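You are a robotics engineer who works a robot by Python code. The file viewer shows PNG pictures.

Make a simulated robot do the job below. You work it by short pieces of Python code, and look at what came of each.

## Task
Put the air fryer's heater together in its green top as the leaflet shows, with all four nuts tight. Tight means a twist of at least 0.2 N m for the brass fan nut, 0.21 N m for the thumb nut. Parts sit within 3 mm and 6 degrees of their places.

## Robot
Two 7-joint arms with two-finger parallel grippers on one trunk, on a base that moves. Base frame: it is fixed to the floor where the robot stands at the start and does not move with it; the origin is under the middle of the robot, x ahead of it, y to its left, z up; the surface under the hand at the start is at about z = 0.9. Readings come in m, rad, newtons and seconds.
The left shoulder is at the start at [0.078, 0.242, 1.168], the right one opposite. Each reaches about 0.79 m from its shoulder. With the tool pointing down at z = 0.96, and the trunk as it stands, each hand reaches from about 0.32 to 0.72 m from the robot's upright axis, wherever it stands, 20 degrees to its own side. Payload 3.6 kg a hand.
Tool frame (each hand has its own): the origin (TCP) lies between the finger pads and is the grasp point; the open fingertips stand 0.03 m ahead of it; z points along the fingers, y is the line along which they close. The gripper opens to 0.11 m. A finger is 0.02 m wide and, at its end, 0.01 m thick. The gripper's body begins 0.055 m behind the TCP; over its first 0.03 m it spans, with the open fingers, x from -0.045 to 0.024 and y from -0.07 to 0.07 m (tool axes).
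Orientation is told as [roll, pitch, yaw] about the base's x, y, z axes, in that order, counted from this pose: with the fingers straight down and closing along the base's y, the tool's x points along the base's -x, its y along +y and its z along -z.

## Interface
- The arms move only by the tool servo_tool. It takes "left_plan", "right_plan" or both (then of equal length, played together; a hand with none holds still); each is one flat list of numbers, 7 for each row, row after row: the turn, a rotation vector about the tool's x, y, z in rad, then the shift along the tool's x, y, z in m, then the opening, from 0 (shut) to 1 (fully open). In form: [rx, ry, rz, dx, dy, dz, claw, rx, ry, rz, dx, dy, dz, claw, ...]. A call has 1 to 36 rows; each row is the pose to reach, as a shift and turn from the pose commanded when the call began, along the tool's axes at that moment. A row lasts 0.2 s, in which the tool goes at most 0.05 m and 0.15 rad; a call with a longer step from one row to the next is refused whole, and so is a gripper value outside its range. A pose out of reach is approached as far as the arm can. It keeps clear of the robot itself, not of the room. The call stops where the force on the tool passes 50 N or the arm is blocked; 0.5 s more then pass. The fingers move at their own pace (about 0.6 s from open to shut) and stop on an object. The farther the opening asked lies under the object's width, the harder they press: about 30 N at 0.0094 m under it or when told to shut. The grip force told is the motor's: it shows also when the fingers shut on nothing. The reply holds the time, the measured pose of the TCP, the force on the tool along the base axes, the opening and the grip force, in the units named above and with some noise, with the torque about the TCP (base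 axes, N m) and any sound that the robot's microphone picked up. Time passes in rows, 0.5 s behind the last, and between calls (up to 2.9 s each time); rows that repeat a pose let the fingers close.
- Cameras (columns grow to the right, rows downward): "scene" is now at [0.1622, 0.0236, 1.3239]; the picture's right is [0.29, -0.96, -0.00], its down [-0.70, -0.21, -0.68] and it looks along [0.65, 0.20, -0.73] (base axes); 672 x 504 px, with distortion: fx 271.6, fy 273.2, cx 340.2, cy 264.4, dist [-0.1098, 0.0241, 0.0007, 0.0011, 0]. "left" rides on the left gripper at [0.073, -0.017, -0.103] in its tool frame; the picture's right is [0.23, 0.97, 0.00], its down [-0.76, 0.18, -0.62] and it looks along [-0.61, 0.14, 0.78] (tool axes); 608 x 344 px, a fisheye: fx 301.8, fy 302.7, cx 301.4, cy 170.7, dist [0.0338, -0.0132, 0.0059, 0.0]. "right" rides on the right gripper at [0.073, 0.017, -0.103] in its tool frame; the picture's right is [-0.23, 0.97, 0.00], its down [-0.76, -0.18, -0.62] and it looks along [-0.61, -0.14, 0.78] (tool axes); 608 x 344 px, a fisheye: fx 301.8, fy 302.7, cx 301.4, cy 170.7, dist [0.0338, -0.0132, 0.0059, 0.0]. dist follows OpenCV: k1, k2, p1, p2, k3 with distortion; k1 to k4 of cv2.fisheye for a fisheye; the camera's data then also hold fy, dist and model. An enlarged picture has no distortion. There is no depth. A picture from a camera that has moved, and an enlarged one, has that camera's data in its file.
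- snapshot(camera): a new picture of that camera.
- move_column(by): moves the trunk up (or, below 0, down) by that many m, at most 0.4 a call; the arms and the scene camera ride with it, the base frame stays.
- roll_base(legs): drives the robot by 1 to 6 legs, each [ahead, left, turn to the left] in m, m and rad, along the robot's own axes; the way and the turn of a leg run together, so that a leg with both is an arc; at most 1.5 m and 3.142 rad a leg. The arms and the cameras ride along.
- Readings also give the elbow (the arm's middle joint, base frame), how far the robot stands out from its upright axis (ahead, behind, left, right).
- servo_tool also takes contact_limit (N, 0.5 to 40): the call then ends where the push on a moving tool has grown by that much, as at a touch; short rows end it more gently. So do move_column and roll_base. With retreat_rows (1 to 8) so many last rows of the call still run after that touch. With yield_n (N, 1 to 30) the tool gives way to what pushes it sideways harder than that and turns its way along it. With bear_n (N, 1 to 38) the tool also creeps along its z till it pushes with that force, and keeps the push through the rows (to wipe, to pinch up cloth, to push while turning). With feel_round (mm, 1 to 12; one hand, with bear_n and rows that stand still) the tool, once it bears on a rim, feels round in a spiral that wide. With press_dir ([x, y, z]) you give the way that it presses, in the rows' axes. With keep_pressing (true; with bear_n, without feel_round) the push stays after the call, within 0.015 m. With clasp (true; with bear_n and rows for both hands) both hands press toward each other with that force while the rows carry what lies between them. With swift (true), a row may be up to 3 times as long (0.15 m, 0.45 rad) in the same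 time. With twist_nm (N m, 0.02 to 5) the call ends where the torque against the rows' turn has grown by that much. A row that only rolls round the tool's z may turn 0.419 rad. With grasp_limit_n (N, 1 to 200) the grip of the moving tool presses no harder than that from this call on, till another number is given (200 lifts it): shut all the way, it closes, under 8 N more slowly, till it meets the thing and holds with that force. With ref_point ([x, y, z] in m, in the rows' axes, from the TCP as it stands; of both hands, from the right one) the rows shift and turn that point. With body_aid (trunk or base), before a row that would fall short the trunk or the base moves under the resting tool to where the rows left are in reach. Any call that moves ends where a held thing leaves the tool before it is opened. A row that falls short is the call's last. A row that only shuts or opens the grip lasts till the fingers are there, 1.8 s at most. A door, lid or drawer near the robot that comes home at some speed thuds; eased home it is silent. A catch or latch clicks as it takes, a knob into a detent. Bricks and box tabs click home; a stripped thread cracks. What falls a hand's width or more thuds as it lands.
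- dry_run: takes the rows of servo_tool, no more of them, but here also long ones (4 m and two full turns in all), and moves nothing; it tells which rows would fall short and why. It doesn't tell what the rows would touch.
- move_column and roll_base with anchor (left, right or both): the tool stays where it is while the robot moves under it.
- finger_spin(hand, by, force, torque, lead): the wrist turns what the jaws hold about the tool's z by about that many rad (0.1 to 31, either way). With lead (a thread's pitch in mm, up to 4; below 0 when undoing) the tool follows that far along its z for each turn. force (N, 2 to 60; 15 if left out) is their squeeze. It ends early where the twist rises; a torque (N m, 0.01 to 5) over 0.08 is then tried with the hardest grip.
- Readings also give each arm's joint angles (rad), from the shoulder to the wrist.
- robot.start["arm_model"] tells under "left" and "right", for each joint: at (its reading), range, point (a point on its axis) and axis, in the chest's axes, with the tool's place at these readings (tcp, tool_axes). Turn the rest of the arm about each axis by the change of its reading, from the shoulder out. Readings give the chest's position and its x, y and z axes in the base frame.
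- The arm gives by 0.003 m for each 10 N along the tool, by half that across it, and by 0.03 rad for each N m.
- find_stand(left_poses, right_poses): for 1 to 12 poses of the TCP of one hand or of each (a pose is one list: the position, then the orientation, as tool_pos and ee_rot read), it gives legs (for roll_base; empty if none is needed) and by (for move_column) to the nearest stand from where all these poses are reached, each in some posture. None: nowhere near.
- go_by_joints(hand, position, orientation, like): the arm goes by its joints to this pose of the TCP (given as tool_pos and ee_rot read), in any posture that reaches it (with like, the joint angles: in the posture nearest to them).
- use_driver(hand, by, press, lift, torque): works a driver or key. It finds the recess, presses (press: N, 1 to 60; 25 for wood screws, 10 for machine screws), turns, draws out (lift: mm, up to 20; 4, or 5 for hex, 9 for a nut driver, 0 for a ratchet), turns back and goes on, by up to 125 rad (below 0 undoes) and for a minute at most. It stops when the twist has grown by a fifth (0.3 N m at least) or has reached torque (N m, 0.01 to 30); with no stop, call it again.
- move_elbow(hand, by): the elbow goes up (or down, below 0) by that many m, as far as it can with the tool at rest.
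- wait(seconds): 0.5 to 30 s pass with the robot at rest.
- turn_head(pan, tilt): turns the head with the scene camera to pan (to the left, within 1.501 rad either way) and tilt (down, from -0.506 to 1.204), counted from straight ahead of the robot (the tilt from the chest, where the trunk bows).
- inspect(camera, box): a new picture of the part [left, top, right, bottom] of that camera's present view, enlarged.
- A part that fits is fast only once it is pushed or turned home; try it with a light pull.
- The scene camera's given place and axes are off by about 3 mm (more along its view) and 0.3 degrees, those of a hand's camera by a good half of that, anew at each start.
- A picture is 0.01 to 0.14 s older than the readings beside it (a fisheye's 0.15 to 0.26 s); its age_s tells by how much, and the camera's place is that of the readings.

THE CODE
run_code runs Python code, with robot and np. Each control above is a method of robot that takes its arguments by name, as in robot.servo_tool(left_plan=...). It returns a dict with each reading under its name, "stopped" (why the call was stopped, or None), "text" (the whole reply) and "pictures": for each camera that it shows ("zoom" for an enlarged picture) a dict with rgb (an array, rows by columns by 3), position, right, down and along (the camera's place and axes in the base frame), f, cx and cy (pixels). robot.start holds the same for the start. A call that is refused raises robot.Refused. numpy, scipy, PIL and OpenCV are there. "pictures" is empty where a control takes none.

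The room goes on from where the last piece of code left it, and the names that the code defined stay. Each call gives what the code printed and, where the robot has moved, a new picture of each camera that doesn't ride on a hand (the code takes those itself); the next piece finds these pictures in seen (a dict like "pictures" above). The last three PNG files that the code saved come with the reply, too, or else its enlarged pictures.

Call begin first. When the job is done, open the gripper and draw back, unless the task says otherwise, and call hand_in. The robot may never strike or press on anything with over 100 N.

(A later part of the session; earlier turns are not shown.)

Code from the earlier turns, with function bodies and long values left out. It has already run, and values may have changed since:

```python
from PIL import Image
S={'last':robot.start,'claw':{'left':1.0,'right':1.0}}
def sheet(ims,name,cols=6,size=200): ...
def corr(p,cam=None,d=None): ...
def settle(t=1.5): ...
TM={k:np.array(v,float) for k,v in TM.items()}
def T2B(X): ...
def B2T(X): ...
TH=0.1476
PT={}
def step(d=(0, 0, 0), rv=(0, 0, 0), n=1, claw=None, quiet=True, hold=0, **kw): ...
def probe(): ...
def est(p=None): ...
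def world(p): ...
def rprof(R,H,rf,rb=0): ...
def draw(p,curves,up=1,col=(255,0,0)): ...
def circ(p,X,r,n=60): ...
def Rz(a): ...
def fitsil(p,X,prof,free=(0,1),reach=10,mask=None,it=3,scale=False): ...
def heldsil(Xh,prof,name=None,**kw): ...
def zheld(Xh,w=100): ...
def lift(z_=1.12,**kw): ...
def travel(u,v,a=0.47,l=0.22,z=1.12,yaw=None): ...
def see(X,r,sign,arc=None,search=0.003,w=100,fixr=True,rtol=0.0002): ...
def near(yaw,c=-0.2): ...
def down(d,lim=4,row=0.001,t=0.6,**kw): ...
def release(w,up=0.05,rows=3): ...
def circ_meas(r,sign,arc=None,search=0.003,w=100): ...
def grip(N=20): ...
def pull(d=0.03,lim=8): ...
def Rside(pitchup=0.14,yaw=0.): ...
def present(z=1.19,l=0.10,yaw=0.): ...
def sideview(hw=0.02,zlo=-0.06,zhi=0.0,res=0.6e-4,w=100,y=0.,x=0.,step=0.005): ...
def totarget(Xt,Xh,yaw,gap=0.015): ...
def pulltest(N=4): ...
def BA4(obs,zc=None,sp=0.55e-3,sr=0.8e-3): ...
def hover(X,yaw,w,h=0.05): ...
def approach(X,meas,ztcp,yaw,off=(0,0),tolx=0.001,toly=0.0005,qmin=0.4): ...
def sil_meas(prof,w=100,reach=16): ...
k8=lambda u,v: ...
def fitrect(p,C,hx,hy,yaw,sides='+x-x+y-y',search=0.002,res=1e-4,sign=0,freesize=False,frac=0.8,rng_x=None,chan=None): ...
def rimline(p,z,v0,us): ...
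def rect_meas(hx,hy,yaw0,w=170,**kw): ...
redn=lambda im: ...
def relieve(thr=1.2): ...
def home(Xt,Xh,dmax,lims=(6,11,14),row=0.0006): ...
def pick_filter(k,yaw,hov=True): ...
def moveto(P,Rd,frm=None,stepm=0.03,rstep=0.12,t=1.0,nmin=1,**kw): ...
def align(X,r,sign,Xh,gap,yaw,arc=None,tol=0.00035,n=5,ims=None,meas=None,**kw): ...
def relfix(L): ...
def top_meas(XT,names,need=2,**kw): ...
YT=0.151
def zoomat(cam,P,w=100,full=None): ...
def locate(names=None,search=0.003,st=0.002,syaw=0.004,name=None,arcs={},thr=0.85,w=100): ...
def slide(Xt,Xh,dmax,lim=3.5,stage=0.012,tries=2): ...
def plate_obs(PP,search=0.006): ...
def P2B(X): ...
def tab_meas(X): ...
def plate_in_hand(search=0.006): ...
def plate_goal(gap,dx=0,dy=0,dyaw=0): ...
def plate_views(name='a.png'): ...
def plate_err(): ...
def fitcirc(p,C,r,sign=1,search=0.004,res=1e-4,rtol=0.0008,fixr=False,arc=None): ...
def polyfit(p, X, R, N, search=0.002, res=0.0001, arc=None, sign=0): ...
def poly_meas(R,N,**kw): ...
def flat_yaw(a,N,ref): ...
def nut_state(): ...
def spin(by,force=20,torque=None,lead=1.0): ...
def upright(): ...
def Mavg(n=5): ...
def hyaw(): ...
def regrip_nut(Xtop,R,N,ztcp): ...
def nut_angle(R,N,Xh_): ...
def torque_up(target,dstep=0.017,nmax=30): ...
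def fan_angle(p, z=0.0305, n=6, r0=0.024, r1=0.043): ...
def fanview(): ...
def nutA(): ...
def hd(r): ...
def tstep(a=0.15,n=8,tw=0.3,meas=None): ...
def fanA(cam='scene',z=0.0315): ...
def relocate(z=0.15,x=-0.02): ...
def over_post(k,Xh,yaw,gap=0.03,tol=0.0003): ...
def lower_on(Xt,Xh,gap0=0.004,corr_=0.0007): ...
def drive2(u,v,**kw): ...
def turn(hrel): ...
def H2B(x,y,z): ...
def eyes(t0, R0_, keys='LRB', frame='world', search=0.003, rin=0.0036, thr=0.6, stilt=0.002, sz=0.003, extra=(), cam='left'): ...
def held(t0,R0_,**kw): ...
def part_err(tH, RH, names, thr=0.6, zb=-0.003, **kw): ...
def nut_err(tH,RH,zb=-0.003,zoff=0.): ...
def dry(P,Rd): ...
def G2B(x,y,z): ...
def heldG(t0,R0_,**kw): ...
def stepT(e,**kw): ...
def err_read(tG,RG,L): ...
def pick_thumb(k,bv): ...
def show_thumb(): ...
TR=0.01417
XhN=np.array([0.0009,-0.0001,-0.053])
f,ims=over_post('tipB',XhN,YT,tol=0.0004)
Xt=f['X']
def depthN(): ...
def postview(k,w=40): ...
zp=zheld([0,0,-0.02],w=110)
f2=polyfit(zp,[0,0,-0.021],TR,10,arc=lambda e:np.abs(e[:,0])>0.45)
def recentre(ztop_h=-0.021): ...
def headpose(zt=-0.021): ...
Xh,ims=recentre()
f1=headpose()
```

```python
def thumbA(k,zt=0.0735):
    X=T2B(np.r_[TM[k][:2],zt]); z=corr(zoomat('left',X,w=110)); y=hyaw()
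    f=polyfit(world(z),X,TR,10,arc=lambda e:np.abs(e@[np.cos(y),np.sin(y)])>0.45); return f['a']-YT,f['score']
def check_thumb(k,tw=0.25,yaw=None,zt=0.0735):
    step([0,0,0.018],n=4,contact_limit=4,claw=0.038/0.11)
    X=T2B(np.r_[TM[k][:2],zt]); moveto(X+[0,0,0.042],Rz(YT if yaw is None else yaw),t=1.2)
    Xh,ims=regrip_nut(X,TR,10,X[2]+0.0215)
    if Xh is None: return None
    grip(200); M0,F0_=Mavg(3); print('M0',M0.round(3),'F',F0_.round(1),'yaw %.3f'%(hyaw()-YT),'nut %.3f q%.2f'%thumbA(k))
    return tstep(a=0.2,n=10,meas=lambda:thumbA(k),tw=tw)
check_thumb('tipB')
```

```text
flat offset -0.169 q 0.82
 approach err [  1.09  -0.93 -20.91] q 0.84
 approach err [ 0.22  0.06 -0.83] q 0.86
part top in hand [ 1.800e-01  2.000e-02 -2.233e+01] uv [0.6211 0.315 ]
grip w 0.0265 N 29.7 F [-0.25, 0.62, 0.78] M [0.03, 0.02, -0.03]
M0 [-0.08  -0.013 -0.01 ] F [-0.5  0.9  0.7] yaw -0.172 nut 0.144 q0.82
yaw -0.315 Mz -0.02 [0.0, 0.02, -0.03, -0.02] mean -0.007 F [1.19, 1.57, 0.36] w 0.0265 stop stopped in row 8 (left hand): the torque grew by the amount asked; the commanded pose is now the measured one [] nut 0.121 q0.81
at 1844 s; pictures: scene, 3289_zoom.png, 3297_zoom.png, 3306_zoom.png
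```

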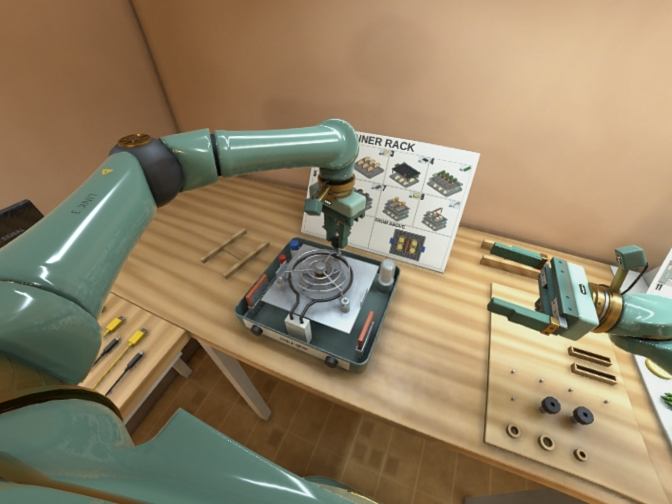

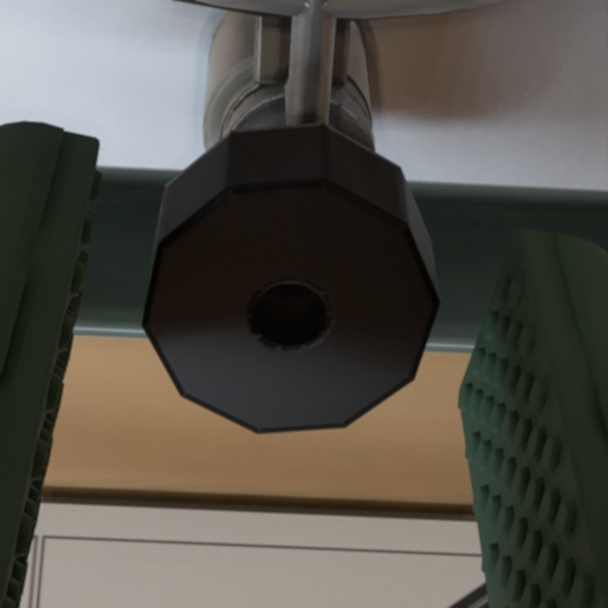

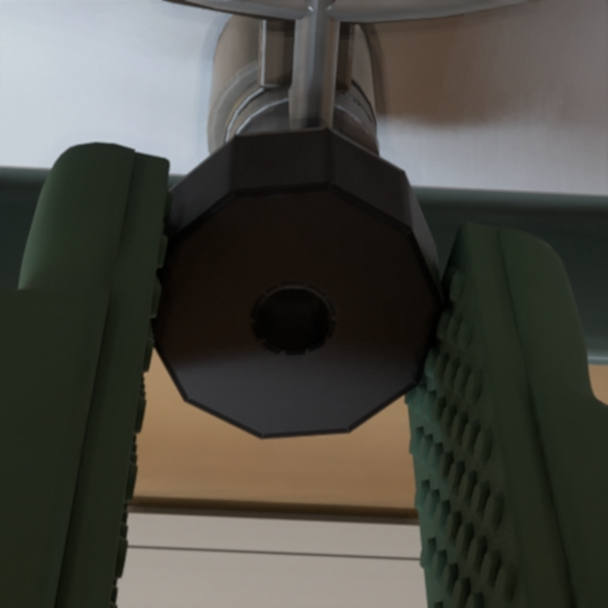

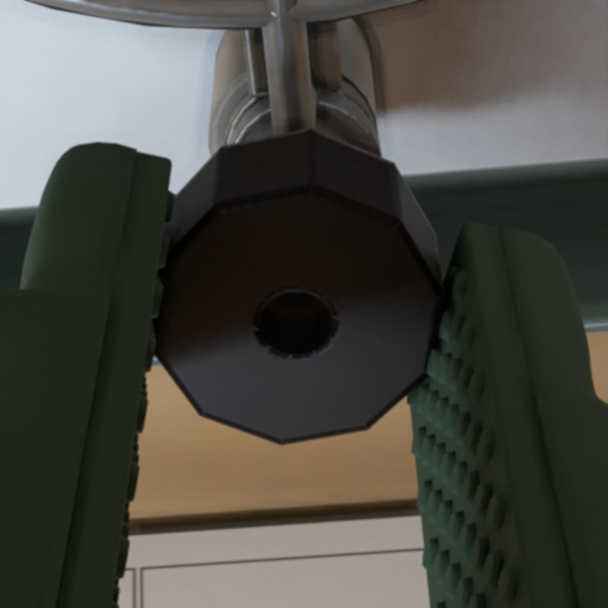

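```python
m,st,h_=tstep(a=0.12,n=6,meas=lambda:thumbA('tipB'),tw=0.29)
r=step(claw=0.04/0.11,hold=2); print(hd(r)); step([0,0,0.03],n=5,contact_limit=5); settle(0.8); NA={'tipB':thumbA('tipB')}; print(NA)
lift(1.15)
def pick_thumb(k,bv,ztop=0.9425):
    travel(-0.02,bv,z=1.15,yaw=TH)
    X=PT[k].copy(); X[2]=ztop
    hover(X,TH,0.038,h=0.055)
    m=poly_meas(TR,10,search=0.003); f=m(X); yaw=flat_yaw(f['a'],10,TH); print('R',round(f['R'],5),'q',round(f['q'],2),'yaw',round(yaw-TH,3))
    if f['q']<0.5: return None,[f['vis']]
    moveto(est()[1],Rz(yaw),t=1)
    m=poly_meas(TR,10,search=0.003,arc=lambda e:np.abs(e@[np.cos(yaw),np.sin(yaw)])>0.3)
    Xh,ims=approach(f['X'],m,ztop+0.0205,yaw,tolx=0.0005,toly=0.0005,qmin=0.45)
    return Xh,[f['vis']]+ims
if not h_:
    Xh,ims=pick_thumb('nutM',-0.35)
    if Xh is not None: f=show_thumb()
```

```text
yaw -0.330 Mz -0.01 [0.0, -0.01, 0.01, 0.02] mean 0.005 F [0.79, 1.5, -0.6] w 0.0265 stop stopped in row 3 (left hand): the torque grew by the amount asked; the commanded pose is now the measured one [] nut 0.121 q0.86
[]
{'tipB': (np.float64(0.12110233739152113), 0.7628585048490789)}
drive -> [-0.0159 -0.3471] 0.159 stands out [0.528, 0.299, 0.508, 0.547]
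left pos [0.4642, -0.0522, 1.1515] rot [0.004, 0.002, 0.155] F [0.2, -0.3, -0.2] M [0.0, 0.04, 0.0] w 0.0399 gf 0.1
R 0.01403 q 0.94 yaw 0.019
 approach err [ -1.21  -0.75 -33.48] q 0.92
 approach err [ 0.77 -0.05 -0.46] q 0.93
 approach err [ 0.77 -0.07 -0.46] q 0.94
 approach err [ 0.16 -0.06 -0.86] q 0.92
part top in hand [  0.17  -0.14 -21.36] uv [ 0.4619 -0.1624]
grip w 0.0271 N 17.7 F [-0.32, -0.13, 0.89] M [0.0, 0.08, -0.03]
lift None [] w 0.0271 F [0.05, -0.17, -0.48] M [-0.01, 0.02, -0.03]
[-0.00722652 -0.30485793  0.01782925]
head [ -0.76  -0.27 -20.  ] 14.1 0.87
at 1881 s; pictures: scene, a.png
```

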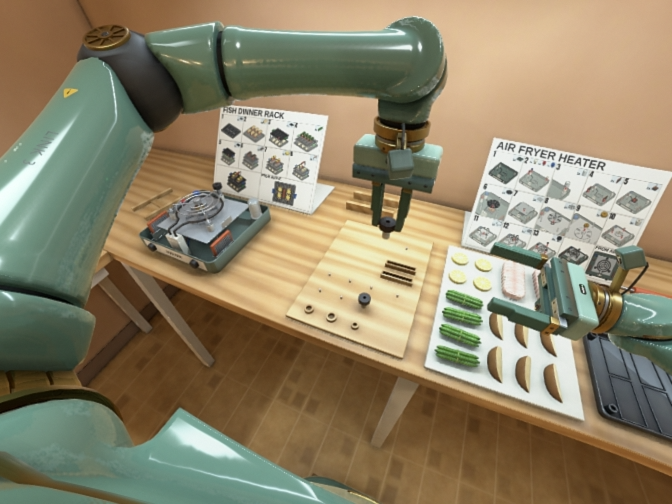

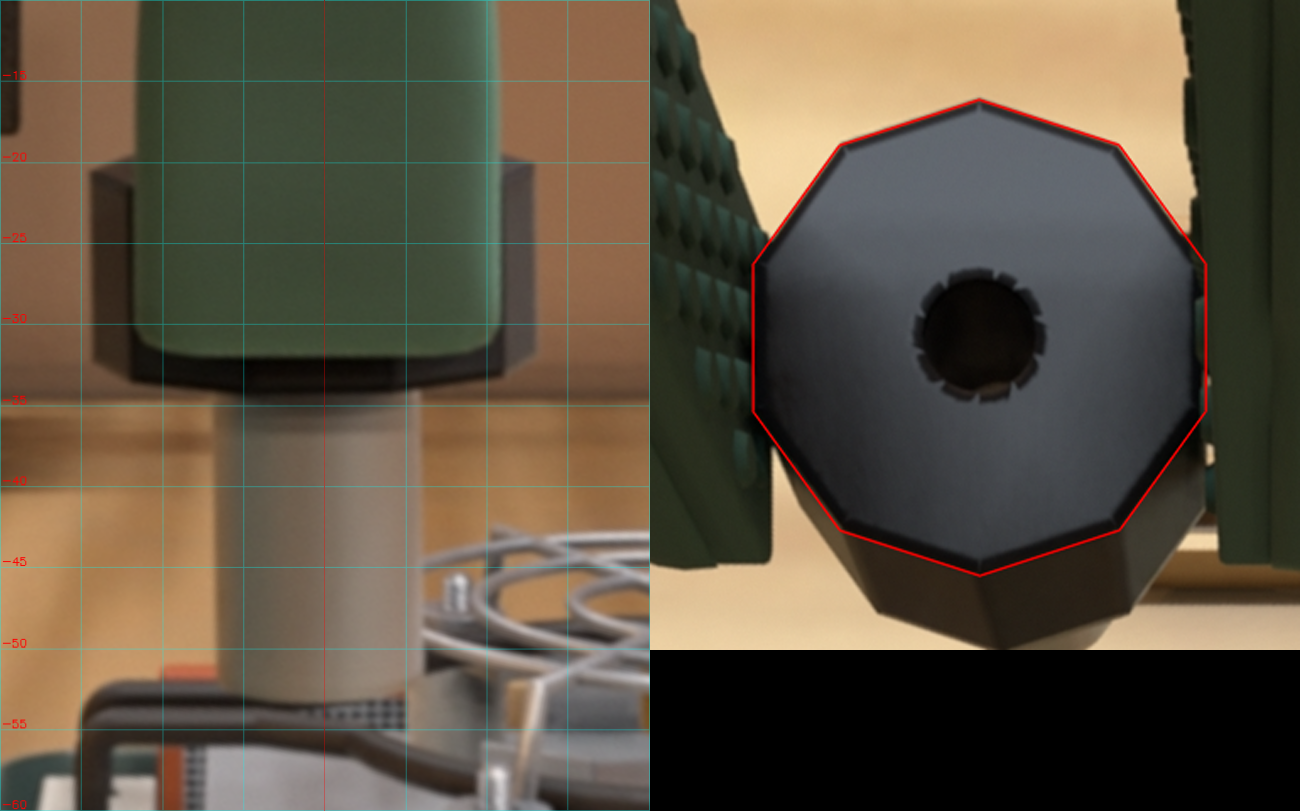

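```python
XhN=np.array([0.0003,-0.0001,-0.053])
travel(-0.01,0.16,z=1.17,yaw=TH)
f,ims=over_post('tipL',XhN,YT,tol=0.0005)
if f['score']>0.55 and np.linalg.norm(f['e'][:2])<0.0012:
    Xt=f['X']; lower_on(Xt,XhN)
    for i in range(2):
        r=down(0.011-depthN(),lim=3,row=0.0007); print('depth',round(depthN(),4)); relieve()
        if depthN()>0.0085: break
    headpose()
sheet(ims+[postview('tipL')],'a.png',size=400,cols=4)
```

```text
drive -> [-0.0062  0.1622] 0.16 stands out [0.528, 0.298, 0.507, 0.547]
left pos [0.3949, 0.4491, 1.1688] rot [0.002, 0.0, 0.146] F [-0.3, -1.2, -0.6] M [0.03, 0.0, -0.03] w 0.0271 gf 17.9
 align err mm [ 0.88  1.72 -2.63] score 1.00 tilt [ 2. -1. -5.]
 align err mm [ 0.17 -1.36  1.77] score 1.00 tilt [ 3. -0. -5.]
 align err mm [-0.56  0.35 -0.19] score 1.00 tilt [ 3.  1. -5.]
 align err mm [ 0.84  0.3  -0.74] score 1.00 tilt [ 3.  1. -5.]
 align err mm [ 0.86  0.28 -0.73] score 1.00 tilt [ 3.  1. -5.]
 align err mm [ 0.4  -0.78  0.7 ] score 1.00 tilt [ 2. -0. -5.]
ok False tip in T [-41.9  72.8  52. ]
off [-0.06 -0.88 -5.62] None
off [ 0.9   0.39 -3.83]
down: stop= stopped in row 10 (left hand): the force on the tool changed by as much as was asked; the commanded pose now lies on the row's line, as far along as the tool got [] | z 1.053 F [-0.14, -0.08, 0.04] M [-0.04, 0.01, 0.04] w 0.0271
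depth 0.0005
down: stop= stopped in row 9 (left hand): the force on the tool changed by as much as was asked; the commanded pose now lies on the row's line, as far along as the tool got [] | z 1.0472 F [-2.37, 1.39, -1.41] M [0.04, 0.09, 0.03] w 0.0271
depth 0.0063
 relieve [-2.4  1.4  0. ] -> [0.58, 2.18, 0.98]
head [ -0.27  -0.2  -21.  ] R 14.07 q 0.73 a 0.315 TCP z in T 0.0987
at 1908 s; pictures: scene, a.png
```

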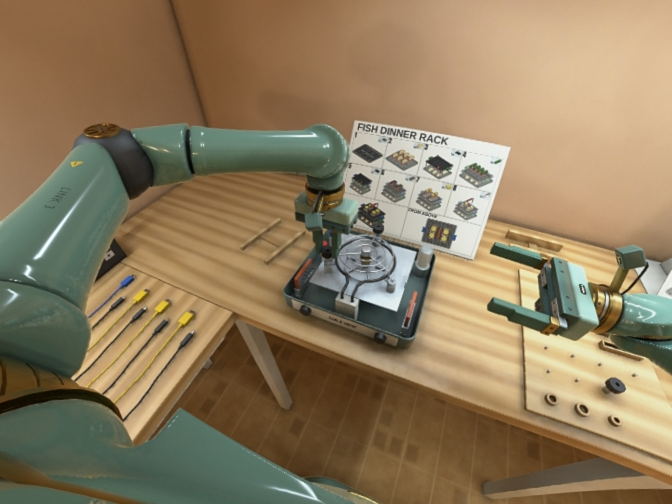

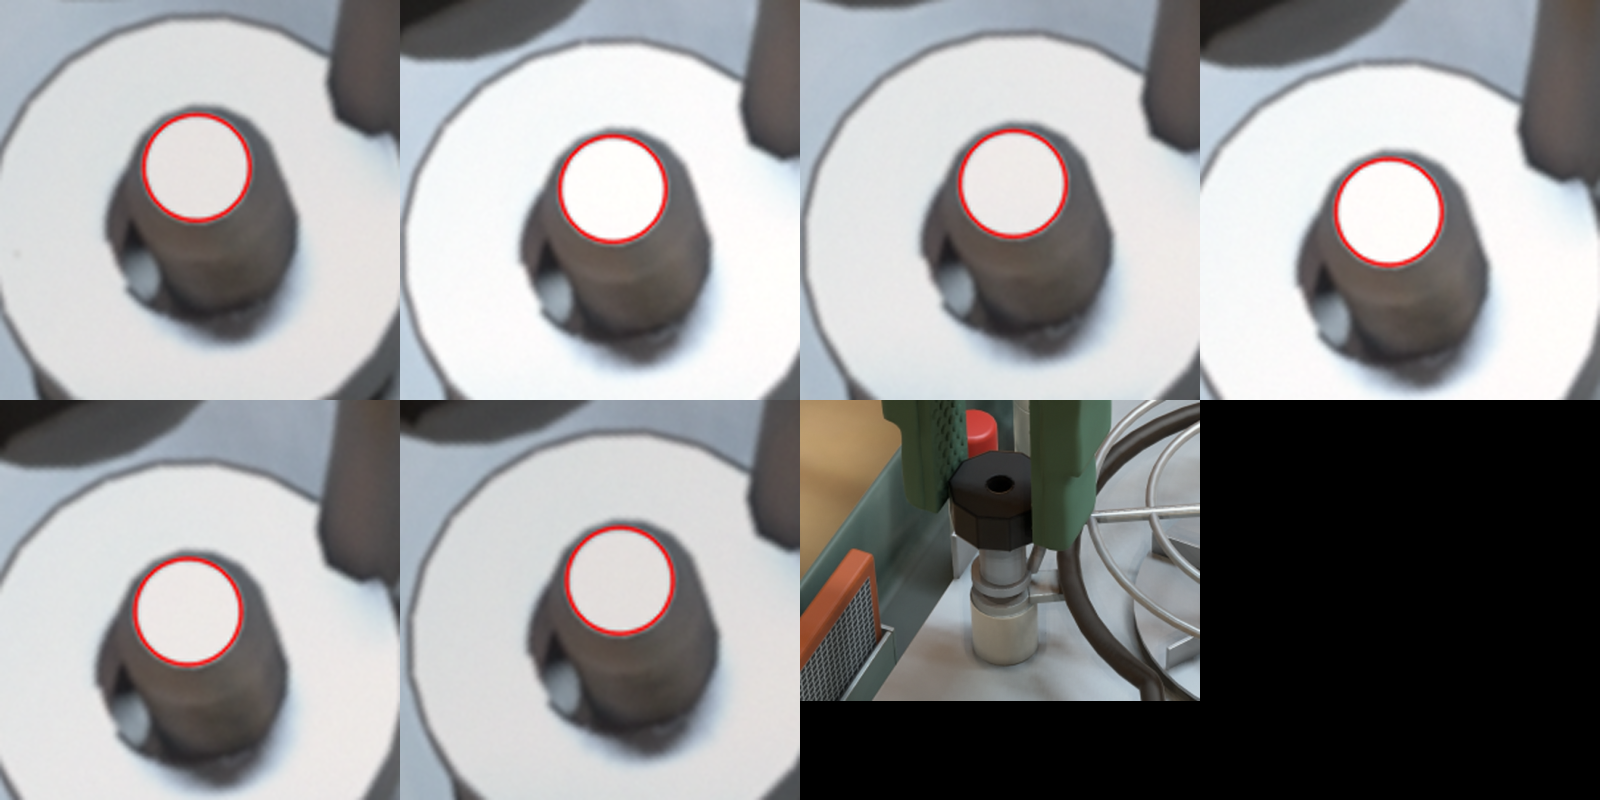

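```python
vs=[corr(zoomat('scene',T2B(TM[k]-[0,0,0.008]),w=30))['rgb'] for k in ('tipL','tipR','tipB')]; sheet(vs,'a.png',size=560,cols=3)
Rh,th=est(); 
zr=zoomat('right',T2B(TM['tipR']-[0,0,0.008]),w=60); zl=zoomat('right',T2B(TM['tipL']-[0,0,0.008]),w=60); zb=zoomat('right',T2B(TM['tipB']-[0,0,0.008]),w=60)
sheet([q['rgb'] for q in (zl,zr,zb) if q is not None],'b.png',size=560,cols=3)
```

```text
at 1908 s; pictures: a.png, b.png
```

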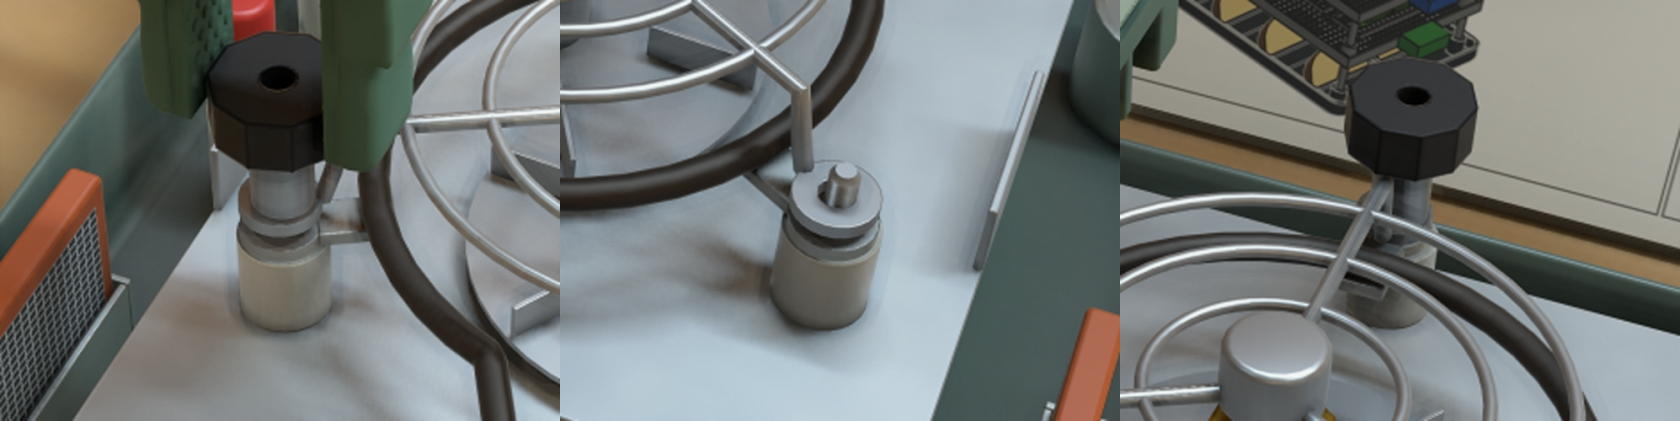

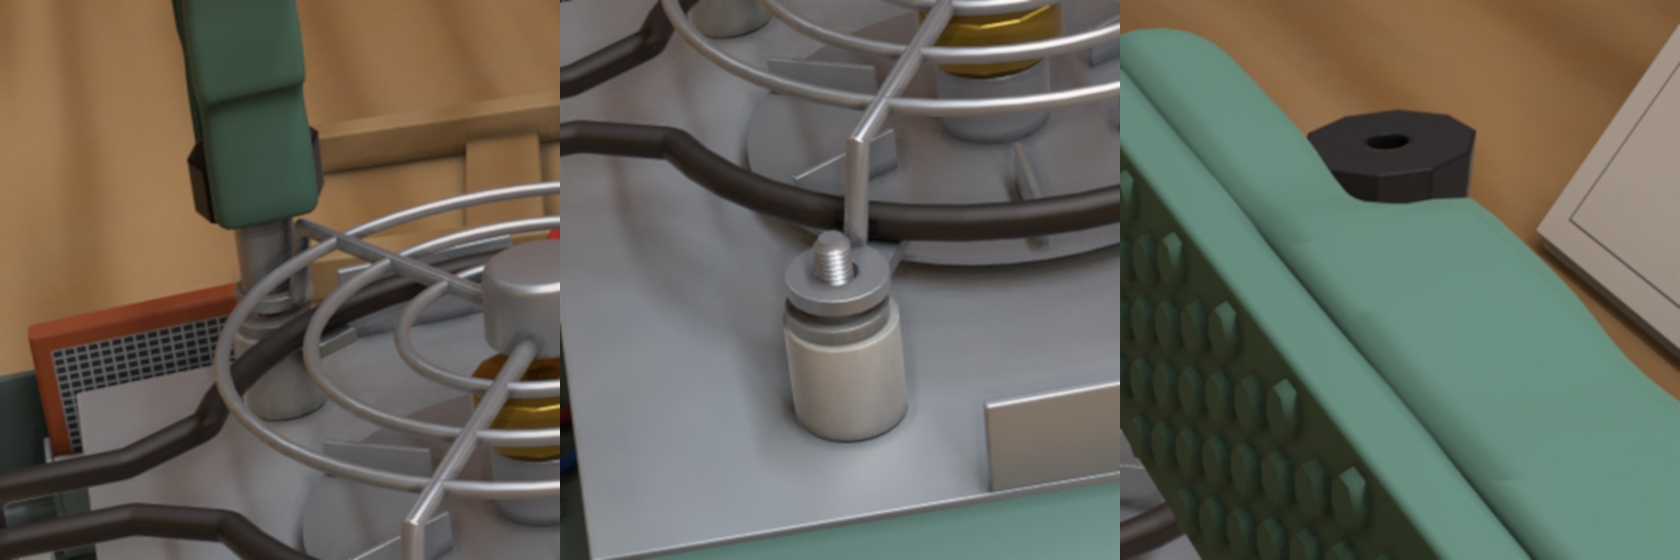

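```python
step(claw=0.034/0.11,hold=1); settle(0.6)
Xh,ims=recentre()
if Xh is not None:
    f0=headpose()
    r=spin(13,force=20,torque=0.12); settle(0.6); f1=headpose()
    step([0,0,0.03],n=5,contact_limit=5); lift(1.15); settle(0.5)
vs=[corr(zoomat('scene',T2B(TM[k]-[0,0,0.006]),w=30))['rgb'] for k in ('tipL','tipR','tipB')]; sheet(vs,'a.png',size=560,cols=3)
```

```text
approach err [0.45 0.38 0.  ] q 0.82
 approach err [0.46 0.42 0.  ] q 0.82
 approach err [-0.18 -0.89  0.26] q 0.80
 approach err [-0.34  0.4   0.03] q 0.79
part top in hand [ -0.4    0.49 -20.96] uv [0.4929 0.3886]
head [ -0.39   0.5  -21.  ] R 14.07 q 0.79 a 0.305 TCP z in T 0.0982
left pos [0.4297, 0.4573, 1.0469] rot [0.01, -0.003, 2.854] F [0.1, 0.6, -0.2] M [0.0, 0.03, -0.01] w 0.0419 gf 0.0
[('stopped', None), ('time_s', 1950.8), ('fingers rolled', 13.003), ('strokes', 5)]
head [ -1.23   0.41 -21.  ] R 13.71 q 0.53 a 0.308 TCP z in T 0.0985
at 1955 s; pictures: scene, a.png
```

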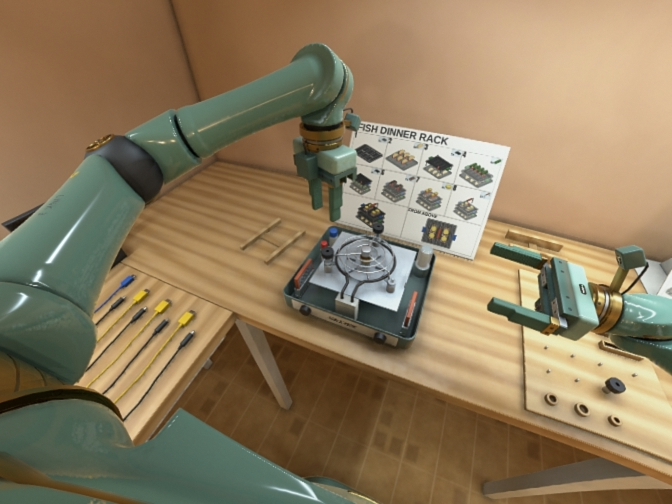

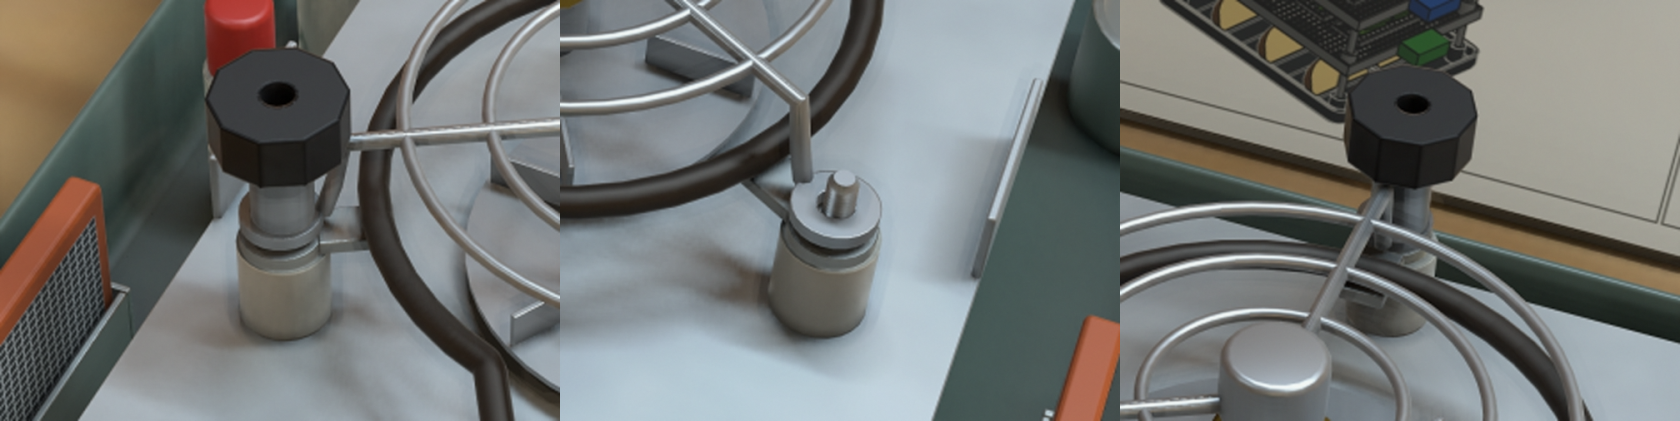

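```python
def unwind(yaw=None):
    yaw=TH if yaw is None else yaw
    y=hyaw(); y=y-2*np.pi if y>TH+1.5 else y
    while abs(yaw-y)>0.05:
        d=np.clip(yaw-y,-2,2); step(rv=[0,0,d],n=int(np.ceil(abs(d)/0.2))); y+=d
    print('yaw',round(hyaw()-TH,3),S['last']['left_joint angles'])
unwind()
Xh,ims=pick_thumb('nutR',-0.40)
if Xh is not None: f=show_thumb()
```

```text
yaw 0.01 [2.197, 0.63, -2.119, 1.576, 2.508, -1.649, 1.278]
drive -> [-0.0265 -0.3982] 0.158 stands out [0.531, 0.301, 0.498, 0.547]
left pos [0.467, -0.1055, 1.1498] rot [0.002, -0.001, 0.142] F [-0.1, 0.4, 0.1] M [-0.03, 0.02, 0.0] w 0.0419 gf 0.1
R 0.01403 q 0.95 yaw 0.018
 approach err [ -1.02  -0.93 -35.09] q 0.93
 approach err [-1.11 -0.42  0.99] q 0.88
 approach err [-0.67  0.02  1.49] q 0.90
 approach err [0.3  0.73 0.4 ] q 0.92
 approach err [ 1.35  0.32 -0.05] q 0.91
part top in hand [  1.2    0.23 -20.56] uv [ 0.4636 -0.2171]
grip w 0.027 N 17.5 F [-0.08, -0.02, -0.03] M [0.01, 0.0, 0.02]
lift None [] w 0.027 F [-0.06, 0.04, -0.24] M [0.0, 0.0, -0.04]
[-0.00624009 -0.30869114  0.01423083]
head [  0.84  -0.14 -20.  ] 14.08 0.84
at 1985 s; pictures: scene, a.png
```

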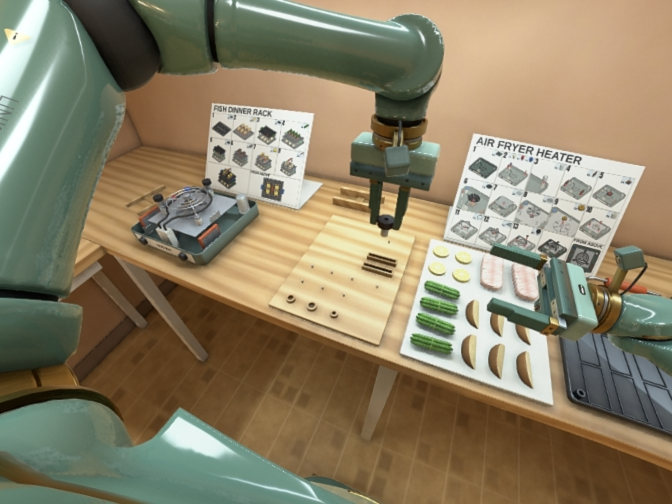

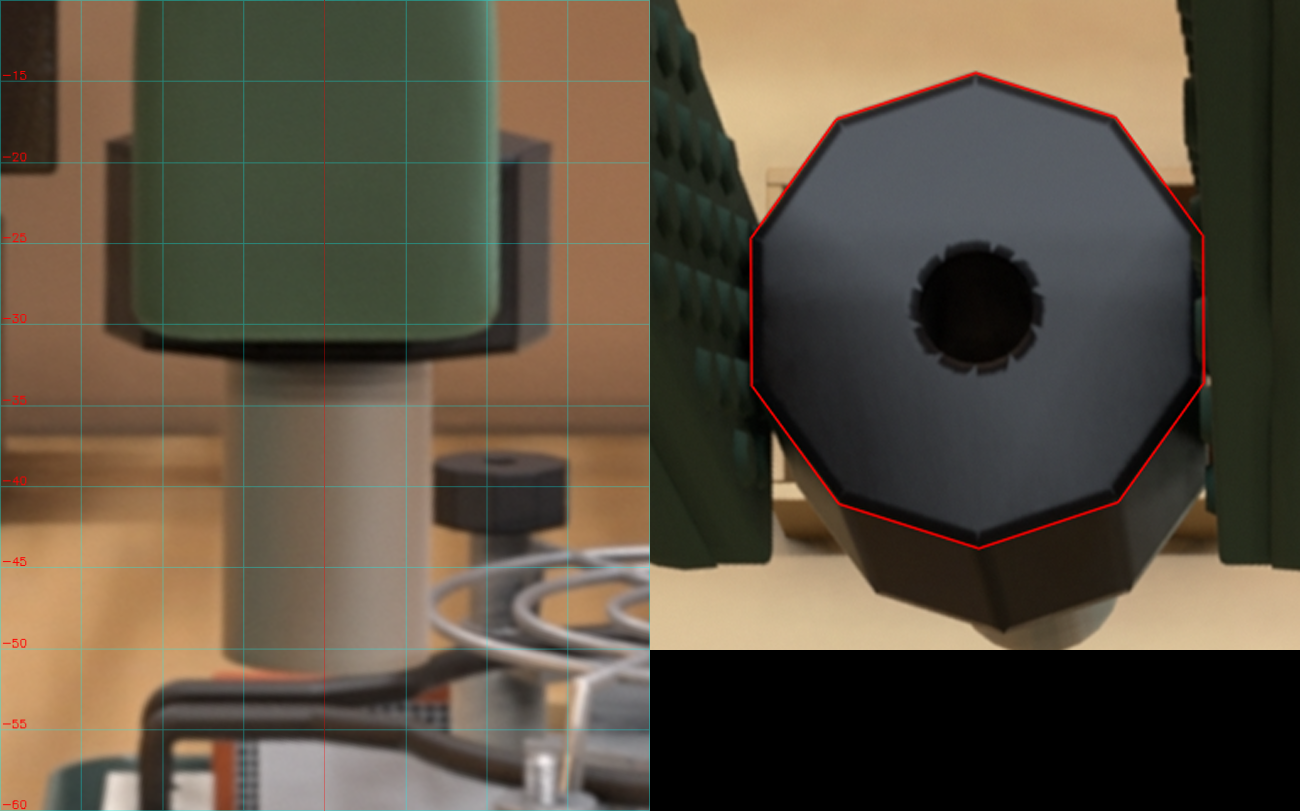

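```python
XhN=np.array([0.0011,-0.0001,-0.0526])
travel(-0.01,0.04,z=1.17,yaw=TH)
f,ims=over_post('tipR',XhN,YT,tol=0.0005)
if f['score']>0.55 and np.linalg.norm(f['e'][:2])<0.0012:
    Xt=f['X']; lower_on(Xt,XhN)
    for i in range(3):
        r=down(0.011-depthN(),lim=3,row=0.0007); print('depth',round(depthN(),4)); relieve()
        if depthN()>0.0055 and i>0: break
    headpose()
sheet([ims[-1],postview('tipR')],'a.png',size=600,cols=2)
```

```text
drive -> [-0.0118  0.0393] 0.162 stands out [0.528, 0.304, 0.504, 0.546]
left pos [0.4101, 0.3318, 1.1657] rot [0.001, 0.002, 0.156] F [-0.3, 0.6, 0.6] M [-0.01, 0.01, -0.01] w 0.027 gf 17.5
 align err mm [-0.15  0.2   0.96] score 1.00 tilt [1. 1. 5.]
ok True tip in T [-41.6 -73.   52. ]
off [-0.86  1.77 -3.44] None
off [ 0.78  0.15 -1.77]
down: stop= stopped in row 13 (left hand): the force on the tool changed by as much as was asked; the commanded pose now lies on the row's line, as far along as the tool got [] | z 1.0485 F [-0.2, -2.02, -0.2] M [-0.09, -0.02, -0.02] w 0.027
depth 0.0046
 relieve [-0.2 -2.   0. ] -> [-0.03, -1.84, -0.66]
down: stop= stopped in row 6 (left hand): the force on the tool changed by as much as was asked; the commanded pose now lies on the row's line, as far along as the tool got [] | z 1.0462 F [-0.83, -0.44, 1.19] M [-0.06, 0.05, 0.0] w 0.027
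depth 0.0069
head [  1.25  -0.08 -21.  ] R 14.19 q 0.73 a 0.321 TCP z in T 0.0977
at 2005 s; pictures: scene, a.png
```

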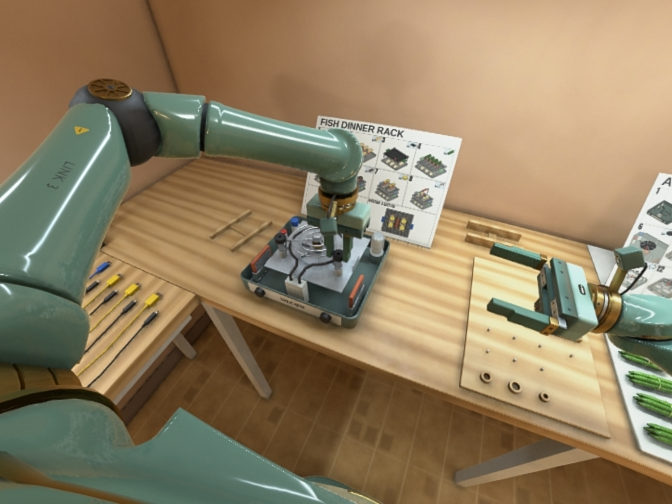

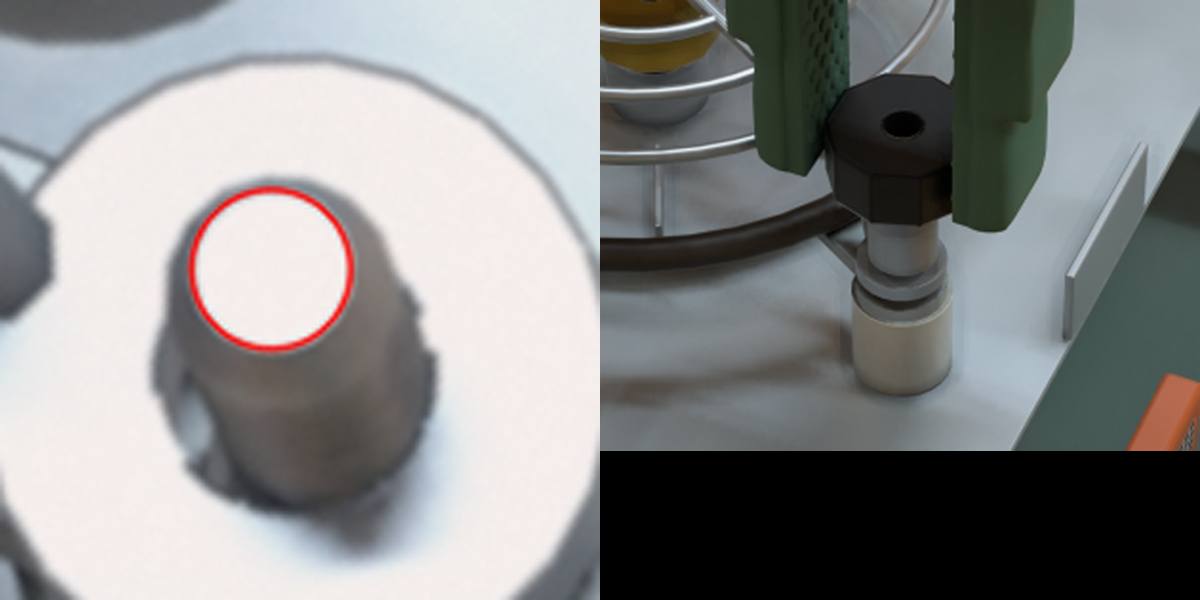

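```python
step(claw=0.034/0.11,hold=1); settle(0.6)
Xh,ims=recentre()
if Xh is not None:
    f0=headpose()
    r=spin(12,force=20,torque=0.28); settle(0.6); f1=headpose(); v1=postview('tipR')
    step([0,0,0.015],n=3,contact_limit=5); unwind(YT); settle(0.5)
    vs=[corr(zoomat('scene',T2B(TM[k]-[0,0,0.004]),w=30))['rgb'] for k in ('tipL','tipR','tipB')]; sheet(vs,'a.png',size=560,cols=3)
```

```text
approach err [ 1.33 -0.78  0.  ] q 0.81
 approach err [0.46 0.31 0.53] q 0.79
 approach err [-0.61 -0.69  1.16] q 0.81
 approach err [0.47 0.31 0.51] q 0.81
 approach err [0.46 0.22 0.52] q 0.81
part top in hand [  0.52   0.23 -20.48] uv [0.4939 0.242 ]
head [  0.81   0.29 -21.  ] R 14.24 q 0.82 a 0.328 TCP z in T 0.0978
left pos [0.4519, 0.3118, 1.0431] rot [-0.003, 0.0, -2.437] F [-0.7, -0.7, -0.2] M [-0.03, 0.0, 0.03] w 0.0417 gf 0.1
[('stopped', None), ('time_s', 2048.8), ('fingers rolled', 12.008), ('strokes', 5)]
head [  0.77   0.86 -21.  ] R 14.14 q 0.76 a 0.335 TCP z in T 0.0949
yaw 0.008 [1.868, 0.632, -1.908, 1.606, 2.217, -1.623, 1.407]
at 2055 s; pictures: scene, a.png
```

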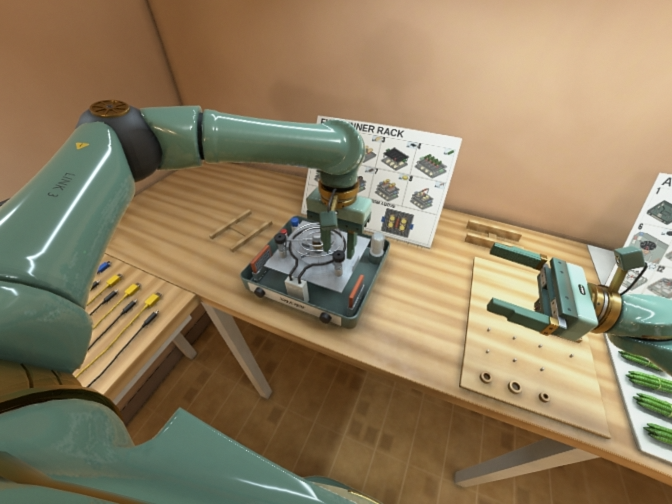

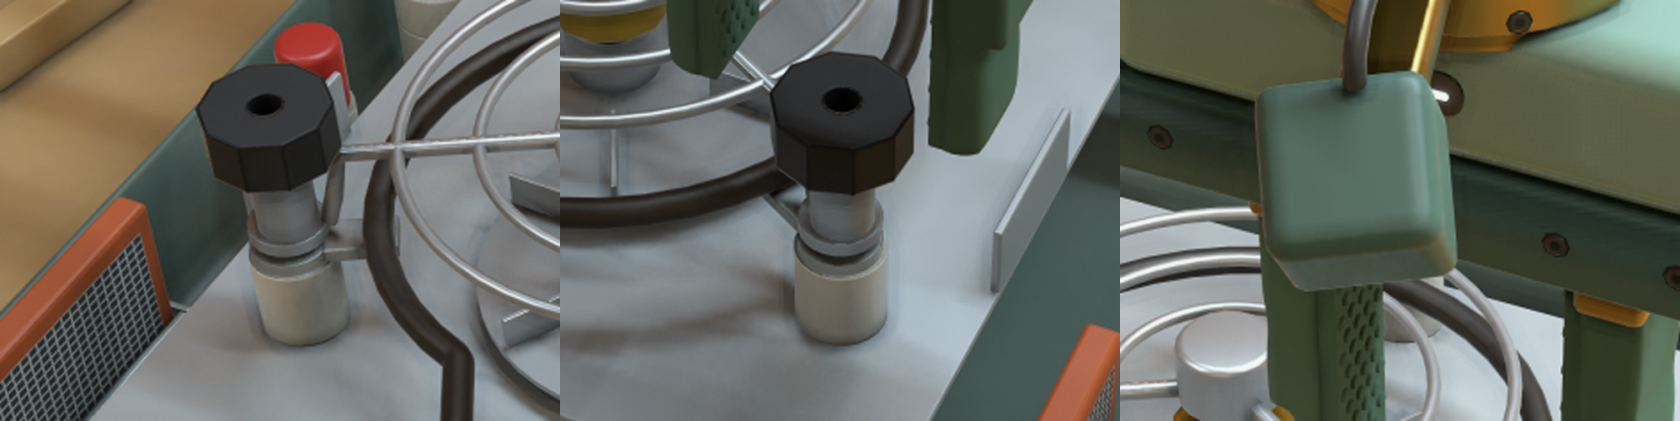

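```python
def spin_thumb(k,zt,by,torque=0.28):
    X=T2B(np.r_[TM[k][:2],zt]); moveto(X+[0,0,0.042],Rz(YT),t=1.2,claw=0.038/0.11)
    Xh,ims=regrip_nut(X,TR,10,X[2]+0.0212)
    if Xh is None: return None
    headpose(); r=spin(by,force=20,torque=torque); settle(0.6); headpose()
    step([0,0,0.016],n=3,contact_limit=5); unwind(YT); settle(0.5); return r
r=spin_thumb('tipR',0.0745,18)
vs=[corr(zoomat('scene',T2B(TM[k]-[0,0,0.004]),w=30))['rgb'] for k in ('tipL','tipR')]; sheet(vs,'a.png',size=600,cols=2)
```

```text
flat offset -0.058 q 0.82
 approach err [  0.95   0.54 -21.15] q 0.79
 approach err [ 0.8  -0.45 -0.49] q 0.81
part top in hand [  0.84  -0.33 -21.69] uv [0.4941 0.2415]
head [  0.41  -0.42 -21.  ] R 14.15 q 0.85 a 0.316 TCP z in T 0.0962
left pos [0.4518, 0.3127, 1.0437] rot [0.002, -0.012, -1.556] F [-0.2, -0.5, -0.6] M [-0.03, -0.01, 0.02] w 0.0413 gf 0.0
STOPPED it turns too hard, or the strokes slip, at about 0.25 N m
[('stopped', 'it turns too hard, or the strokes slip, at about 0.25 N m'), ('time_s', 2114.0), ('fingers rolled', 14.015), ('strokes', 7)]
head [ -0.55  -0.62 -21.  ] R 13.96 q 0.59 a 0.215 TCP z in T 0.0949
yaw 0.003 [1.841, 0.651, -1.862, 1.611, 2.213, -1.644, 1.405]
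at 2118 s; pictures: scene, a.png
```

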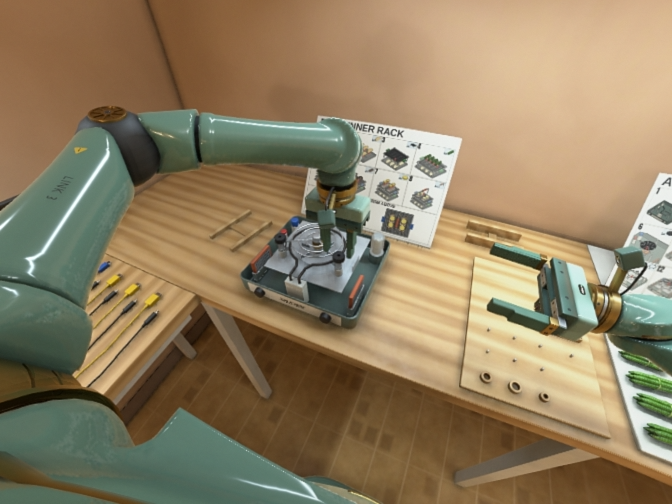

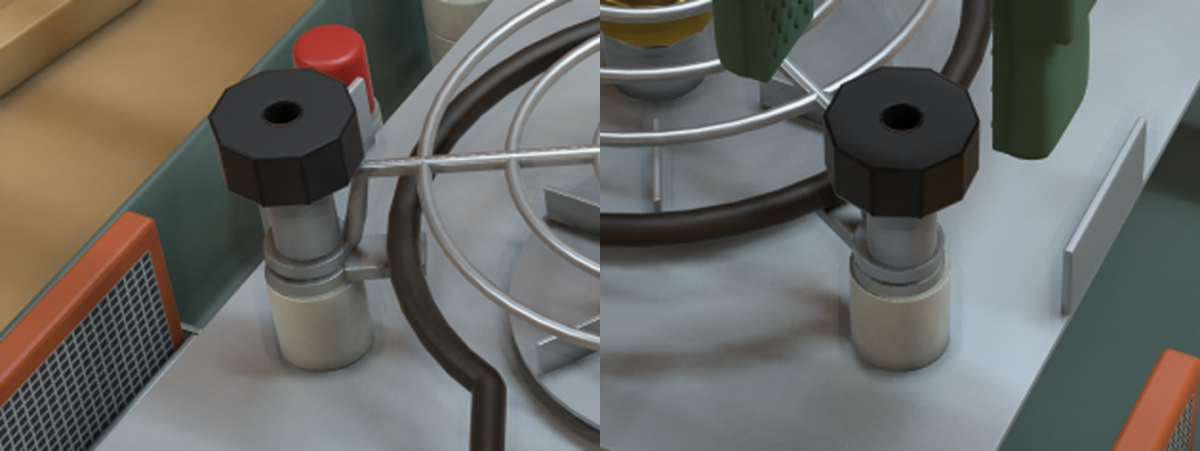

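```python
lift(1.13); travel(-0.01,0.13,z=1.13,yaw=YT)
r=spin_thumb('tipL',0.0745,18)
vs=[corr(zoomat('scene',T2B(TM[k]-[0,0,0.004]),w=30))['rgb'] for k in ('tipL','tipR')]; sheet(vs,'a.png',size=600,cols=2)
```

```text
drive -> [-0.0106  0.1308] 0.165 stands out [0.528, 0.302, 0.508, 0.548]
left pos [0.3983, 0.4185, 1.1308] rot [0.004, 0.002, 0.157] F [0.0, 0.5, 0.3] M [0.03, 0.02, -0.01] w 0.0413 gf 0.0
flat offset 0.177 q 0.82
 approach err [  1.06  -0.66 -19.71] q 0.87
 approach err [-0.92 -0.48 -1.34] q 0.84
 approach err [-1.19 -0.13 -0.1 ] q 0.83
 approach err [-0.39 -0.41  0.85] q 0.84
part top in hand [ -0.37  -0.37 -20.35] uv [0.4935 0.3887]
head [ -0.04  -0.33 -21.  ] R 14.22 q 0.82 a 0.313 TCP z in T 0.0948
left pos [0.43, 0.4569, 1.0417] rot [-0.001, -0.01, 2.818] F [-0.1, -0.2, 0.2] M [-0.01, 0.03, 0.0] w 0.0424 gf 0.0
STOPPED it turns too hard, or the strokes slip, at about 0.27 N m
[('stopped', 'it turns too hard, or the strokes slip, at about 0.27 N m'), ('time_s', 2180.7), ('fingers rolled', 12.497), ('strokes', 6)]
head [ -0.06  -0.51 -21.  ] R 14.21 q 0.74 a 0.304 TCP z in T 0.0929
yaw 0.007 [1.806, 0.77, -1.822, 1.613, 2.199, -1.714, 1.337]
at 2188 s; pictures: scene, a.png
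```

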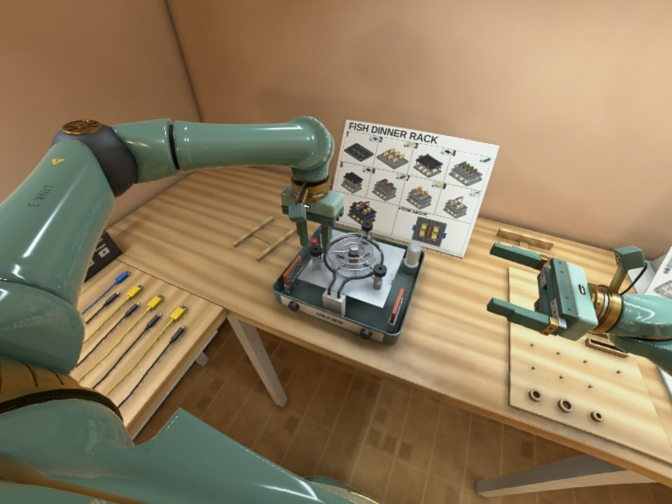

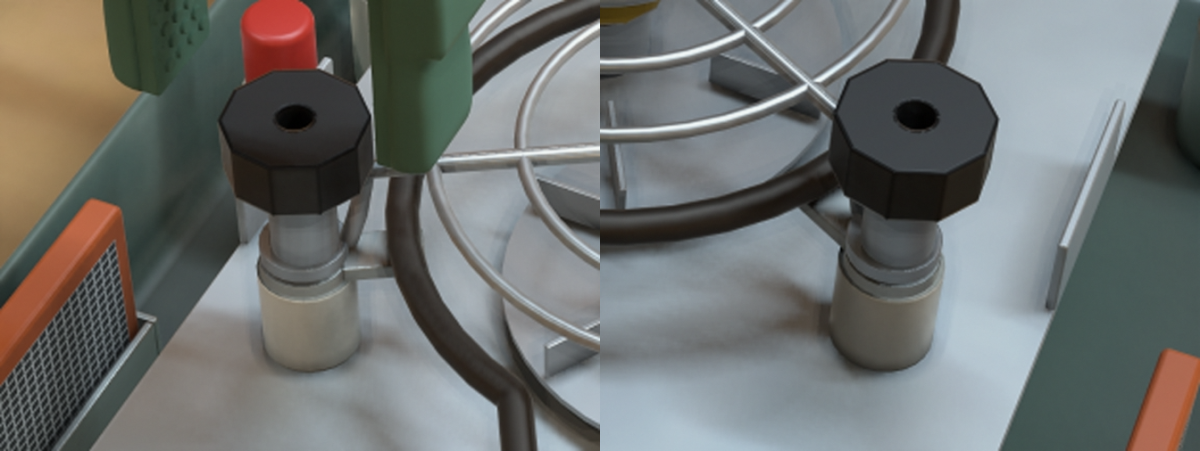

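```python
def final_thumb(k,zt=0.0728):
    o=check_thumb(k,tw=0.25,zt=zt)
    if o is None: print('no grip'); return False
    m,st,h_=o; ok=False
    for i in range(4):
        if h_: break
        tw=0.29 if st else max(0.18,0.29-max(m,0)*0.7)
        m,st,h_=tstep(a=0.12,n=6,meas=lambda:thumbA(k,zt),tw=tw); print('   (tw %.2f)'%tw)
        if st: ok=True; break
    r=step(claw=0.04/0.11,hold=2); print(hd(r)); step([0,0,0.025],n=5,contact_limit=5); settle(0.8); NA[k]=thumbA(k,zt); print(k,'ok',ok,NA[k]); return ok
final_thumb('tipL')
Image.fromarray(postview('tipL')).save('a.png')
```

```text
flat offset 0.145 q 0.82
 approach err [ -0.75   0.49 -20.26] q 0.85
 approach err [-1.26 -0.76  1.03] q 0.84
 approach err [0.35 0.01 0.52] q 0.86
part top in hand [  0.21  -0.06 -20.98] uv [0.4934 0.3887]
grip w 0.0264 N 29.7 F [-1.86, -0.3, 0.2] M [-0.02, 0.01, -0.01]
M0 [-0.05  0.01 -0.03] F [-2.  -0.2  0.3] yaw 0.141 nut 0.461 q0.79
yaw -0.051 Mz -0.01 [-0.06, -0.09, -0.04, -0.01] mean -0.050 F [-1.79, -0.22, 1.43] w 0.0264 stop stopped in row 10 (left hand): the torque grew by the amount asked; the commanded pose is now the measured one [] nut 0.368 q0.74
yaw -0.084 Mz -0.08 [-0.06, -0.03, -0.02, -0.03] mean -0.035 F [-1.35, 0.0, 1.26] w 0.0264 stop stopped in row 4 (left hand): the torque grew by the amount asked; the commanded pose is now the measured one [] nut 0.353 q0.76
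   (tw 0.29)
[]
tipL ok True (np.float64(0.35166311468216205), 0.7677000505869851)
at 2212 s; pictures: scene, a.png
```

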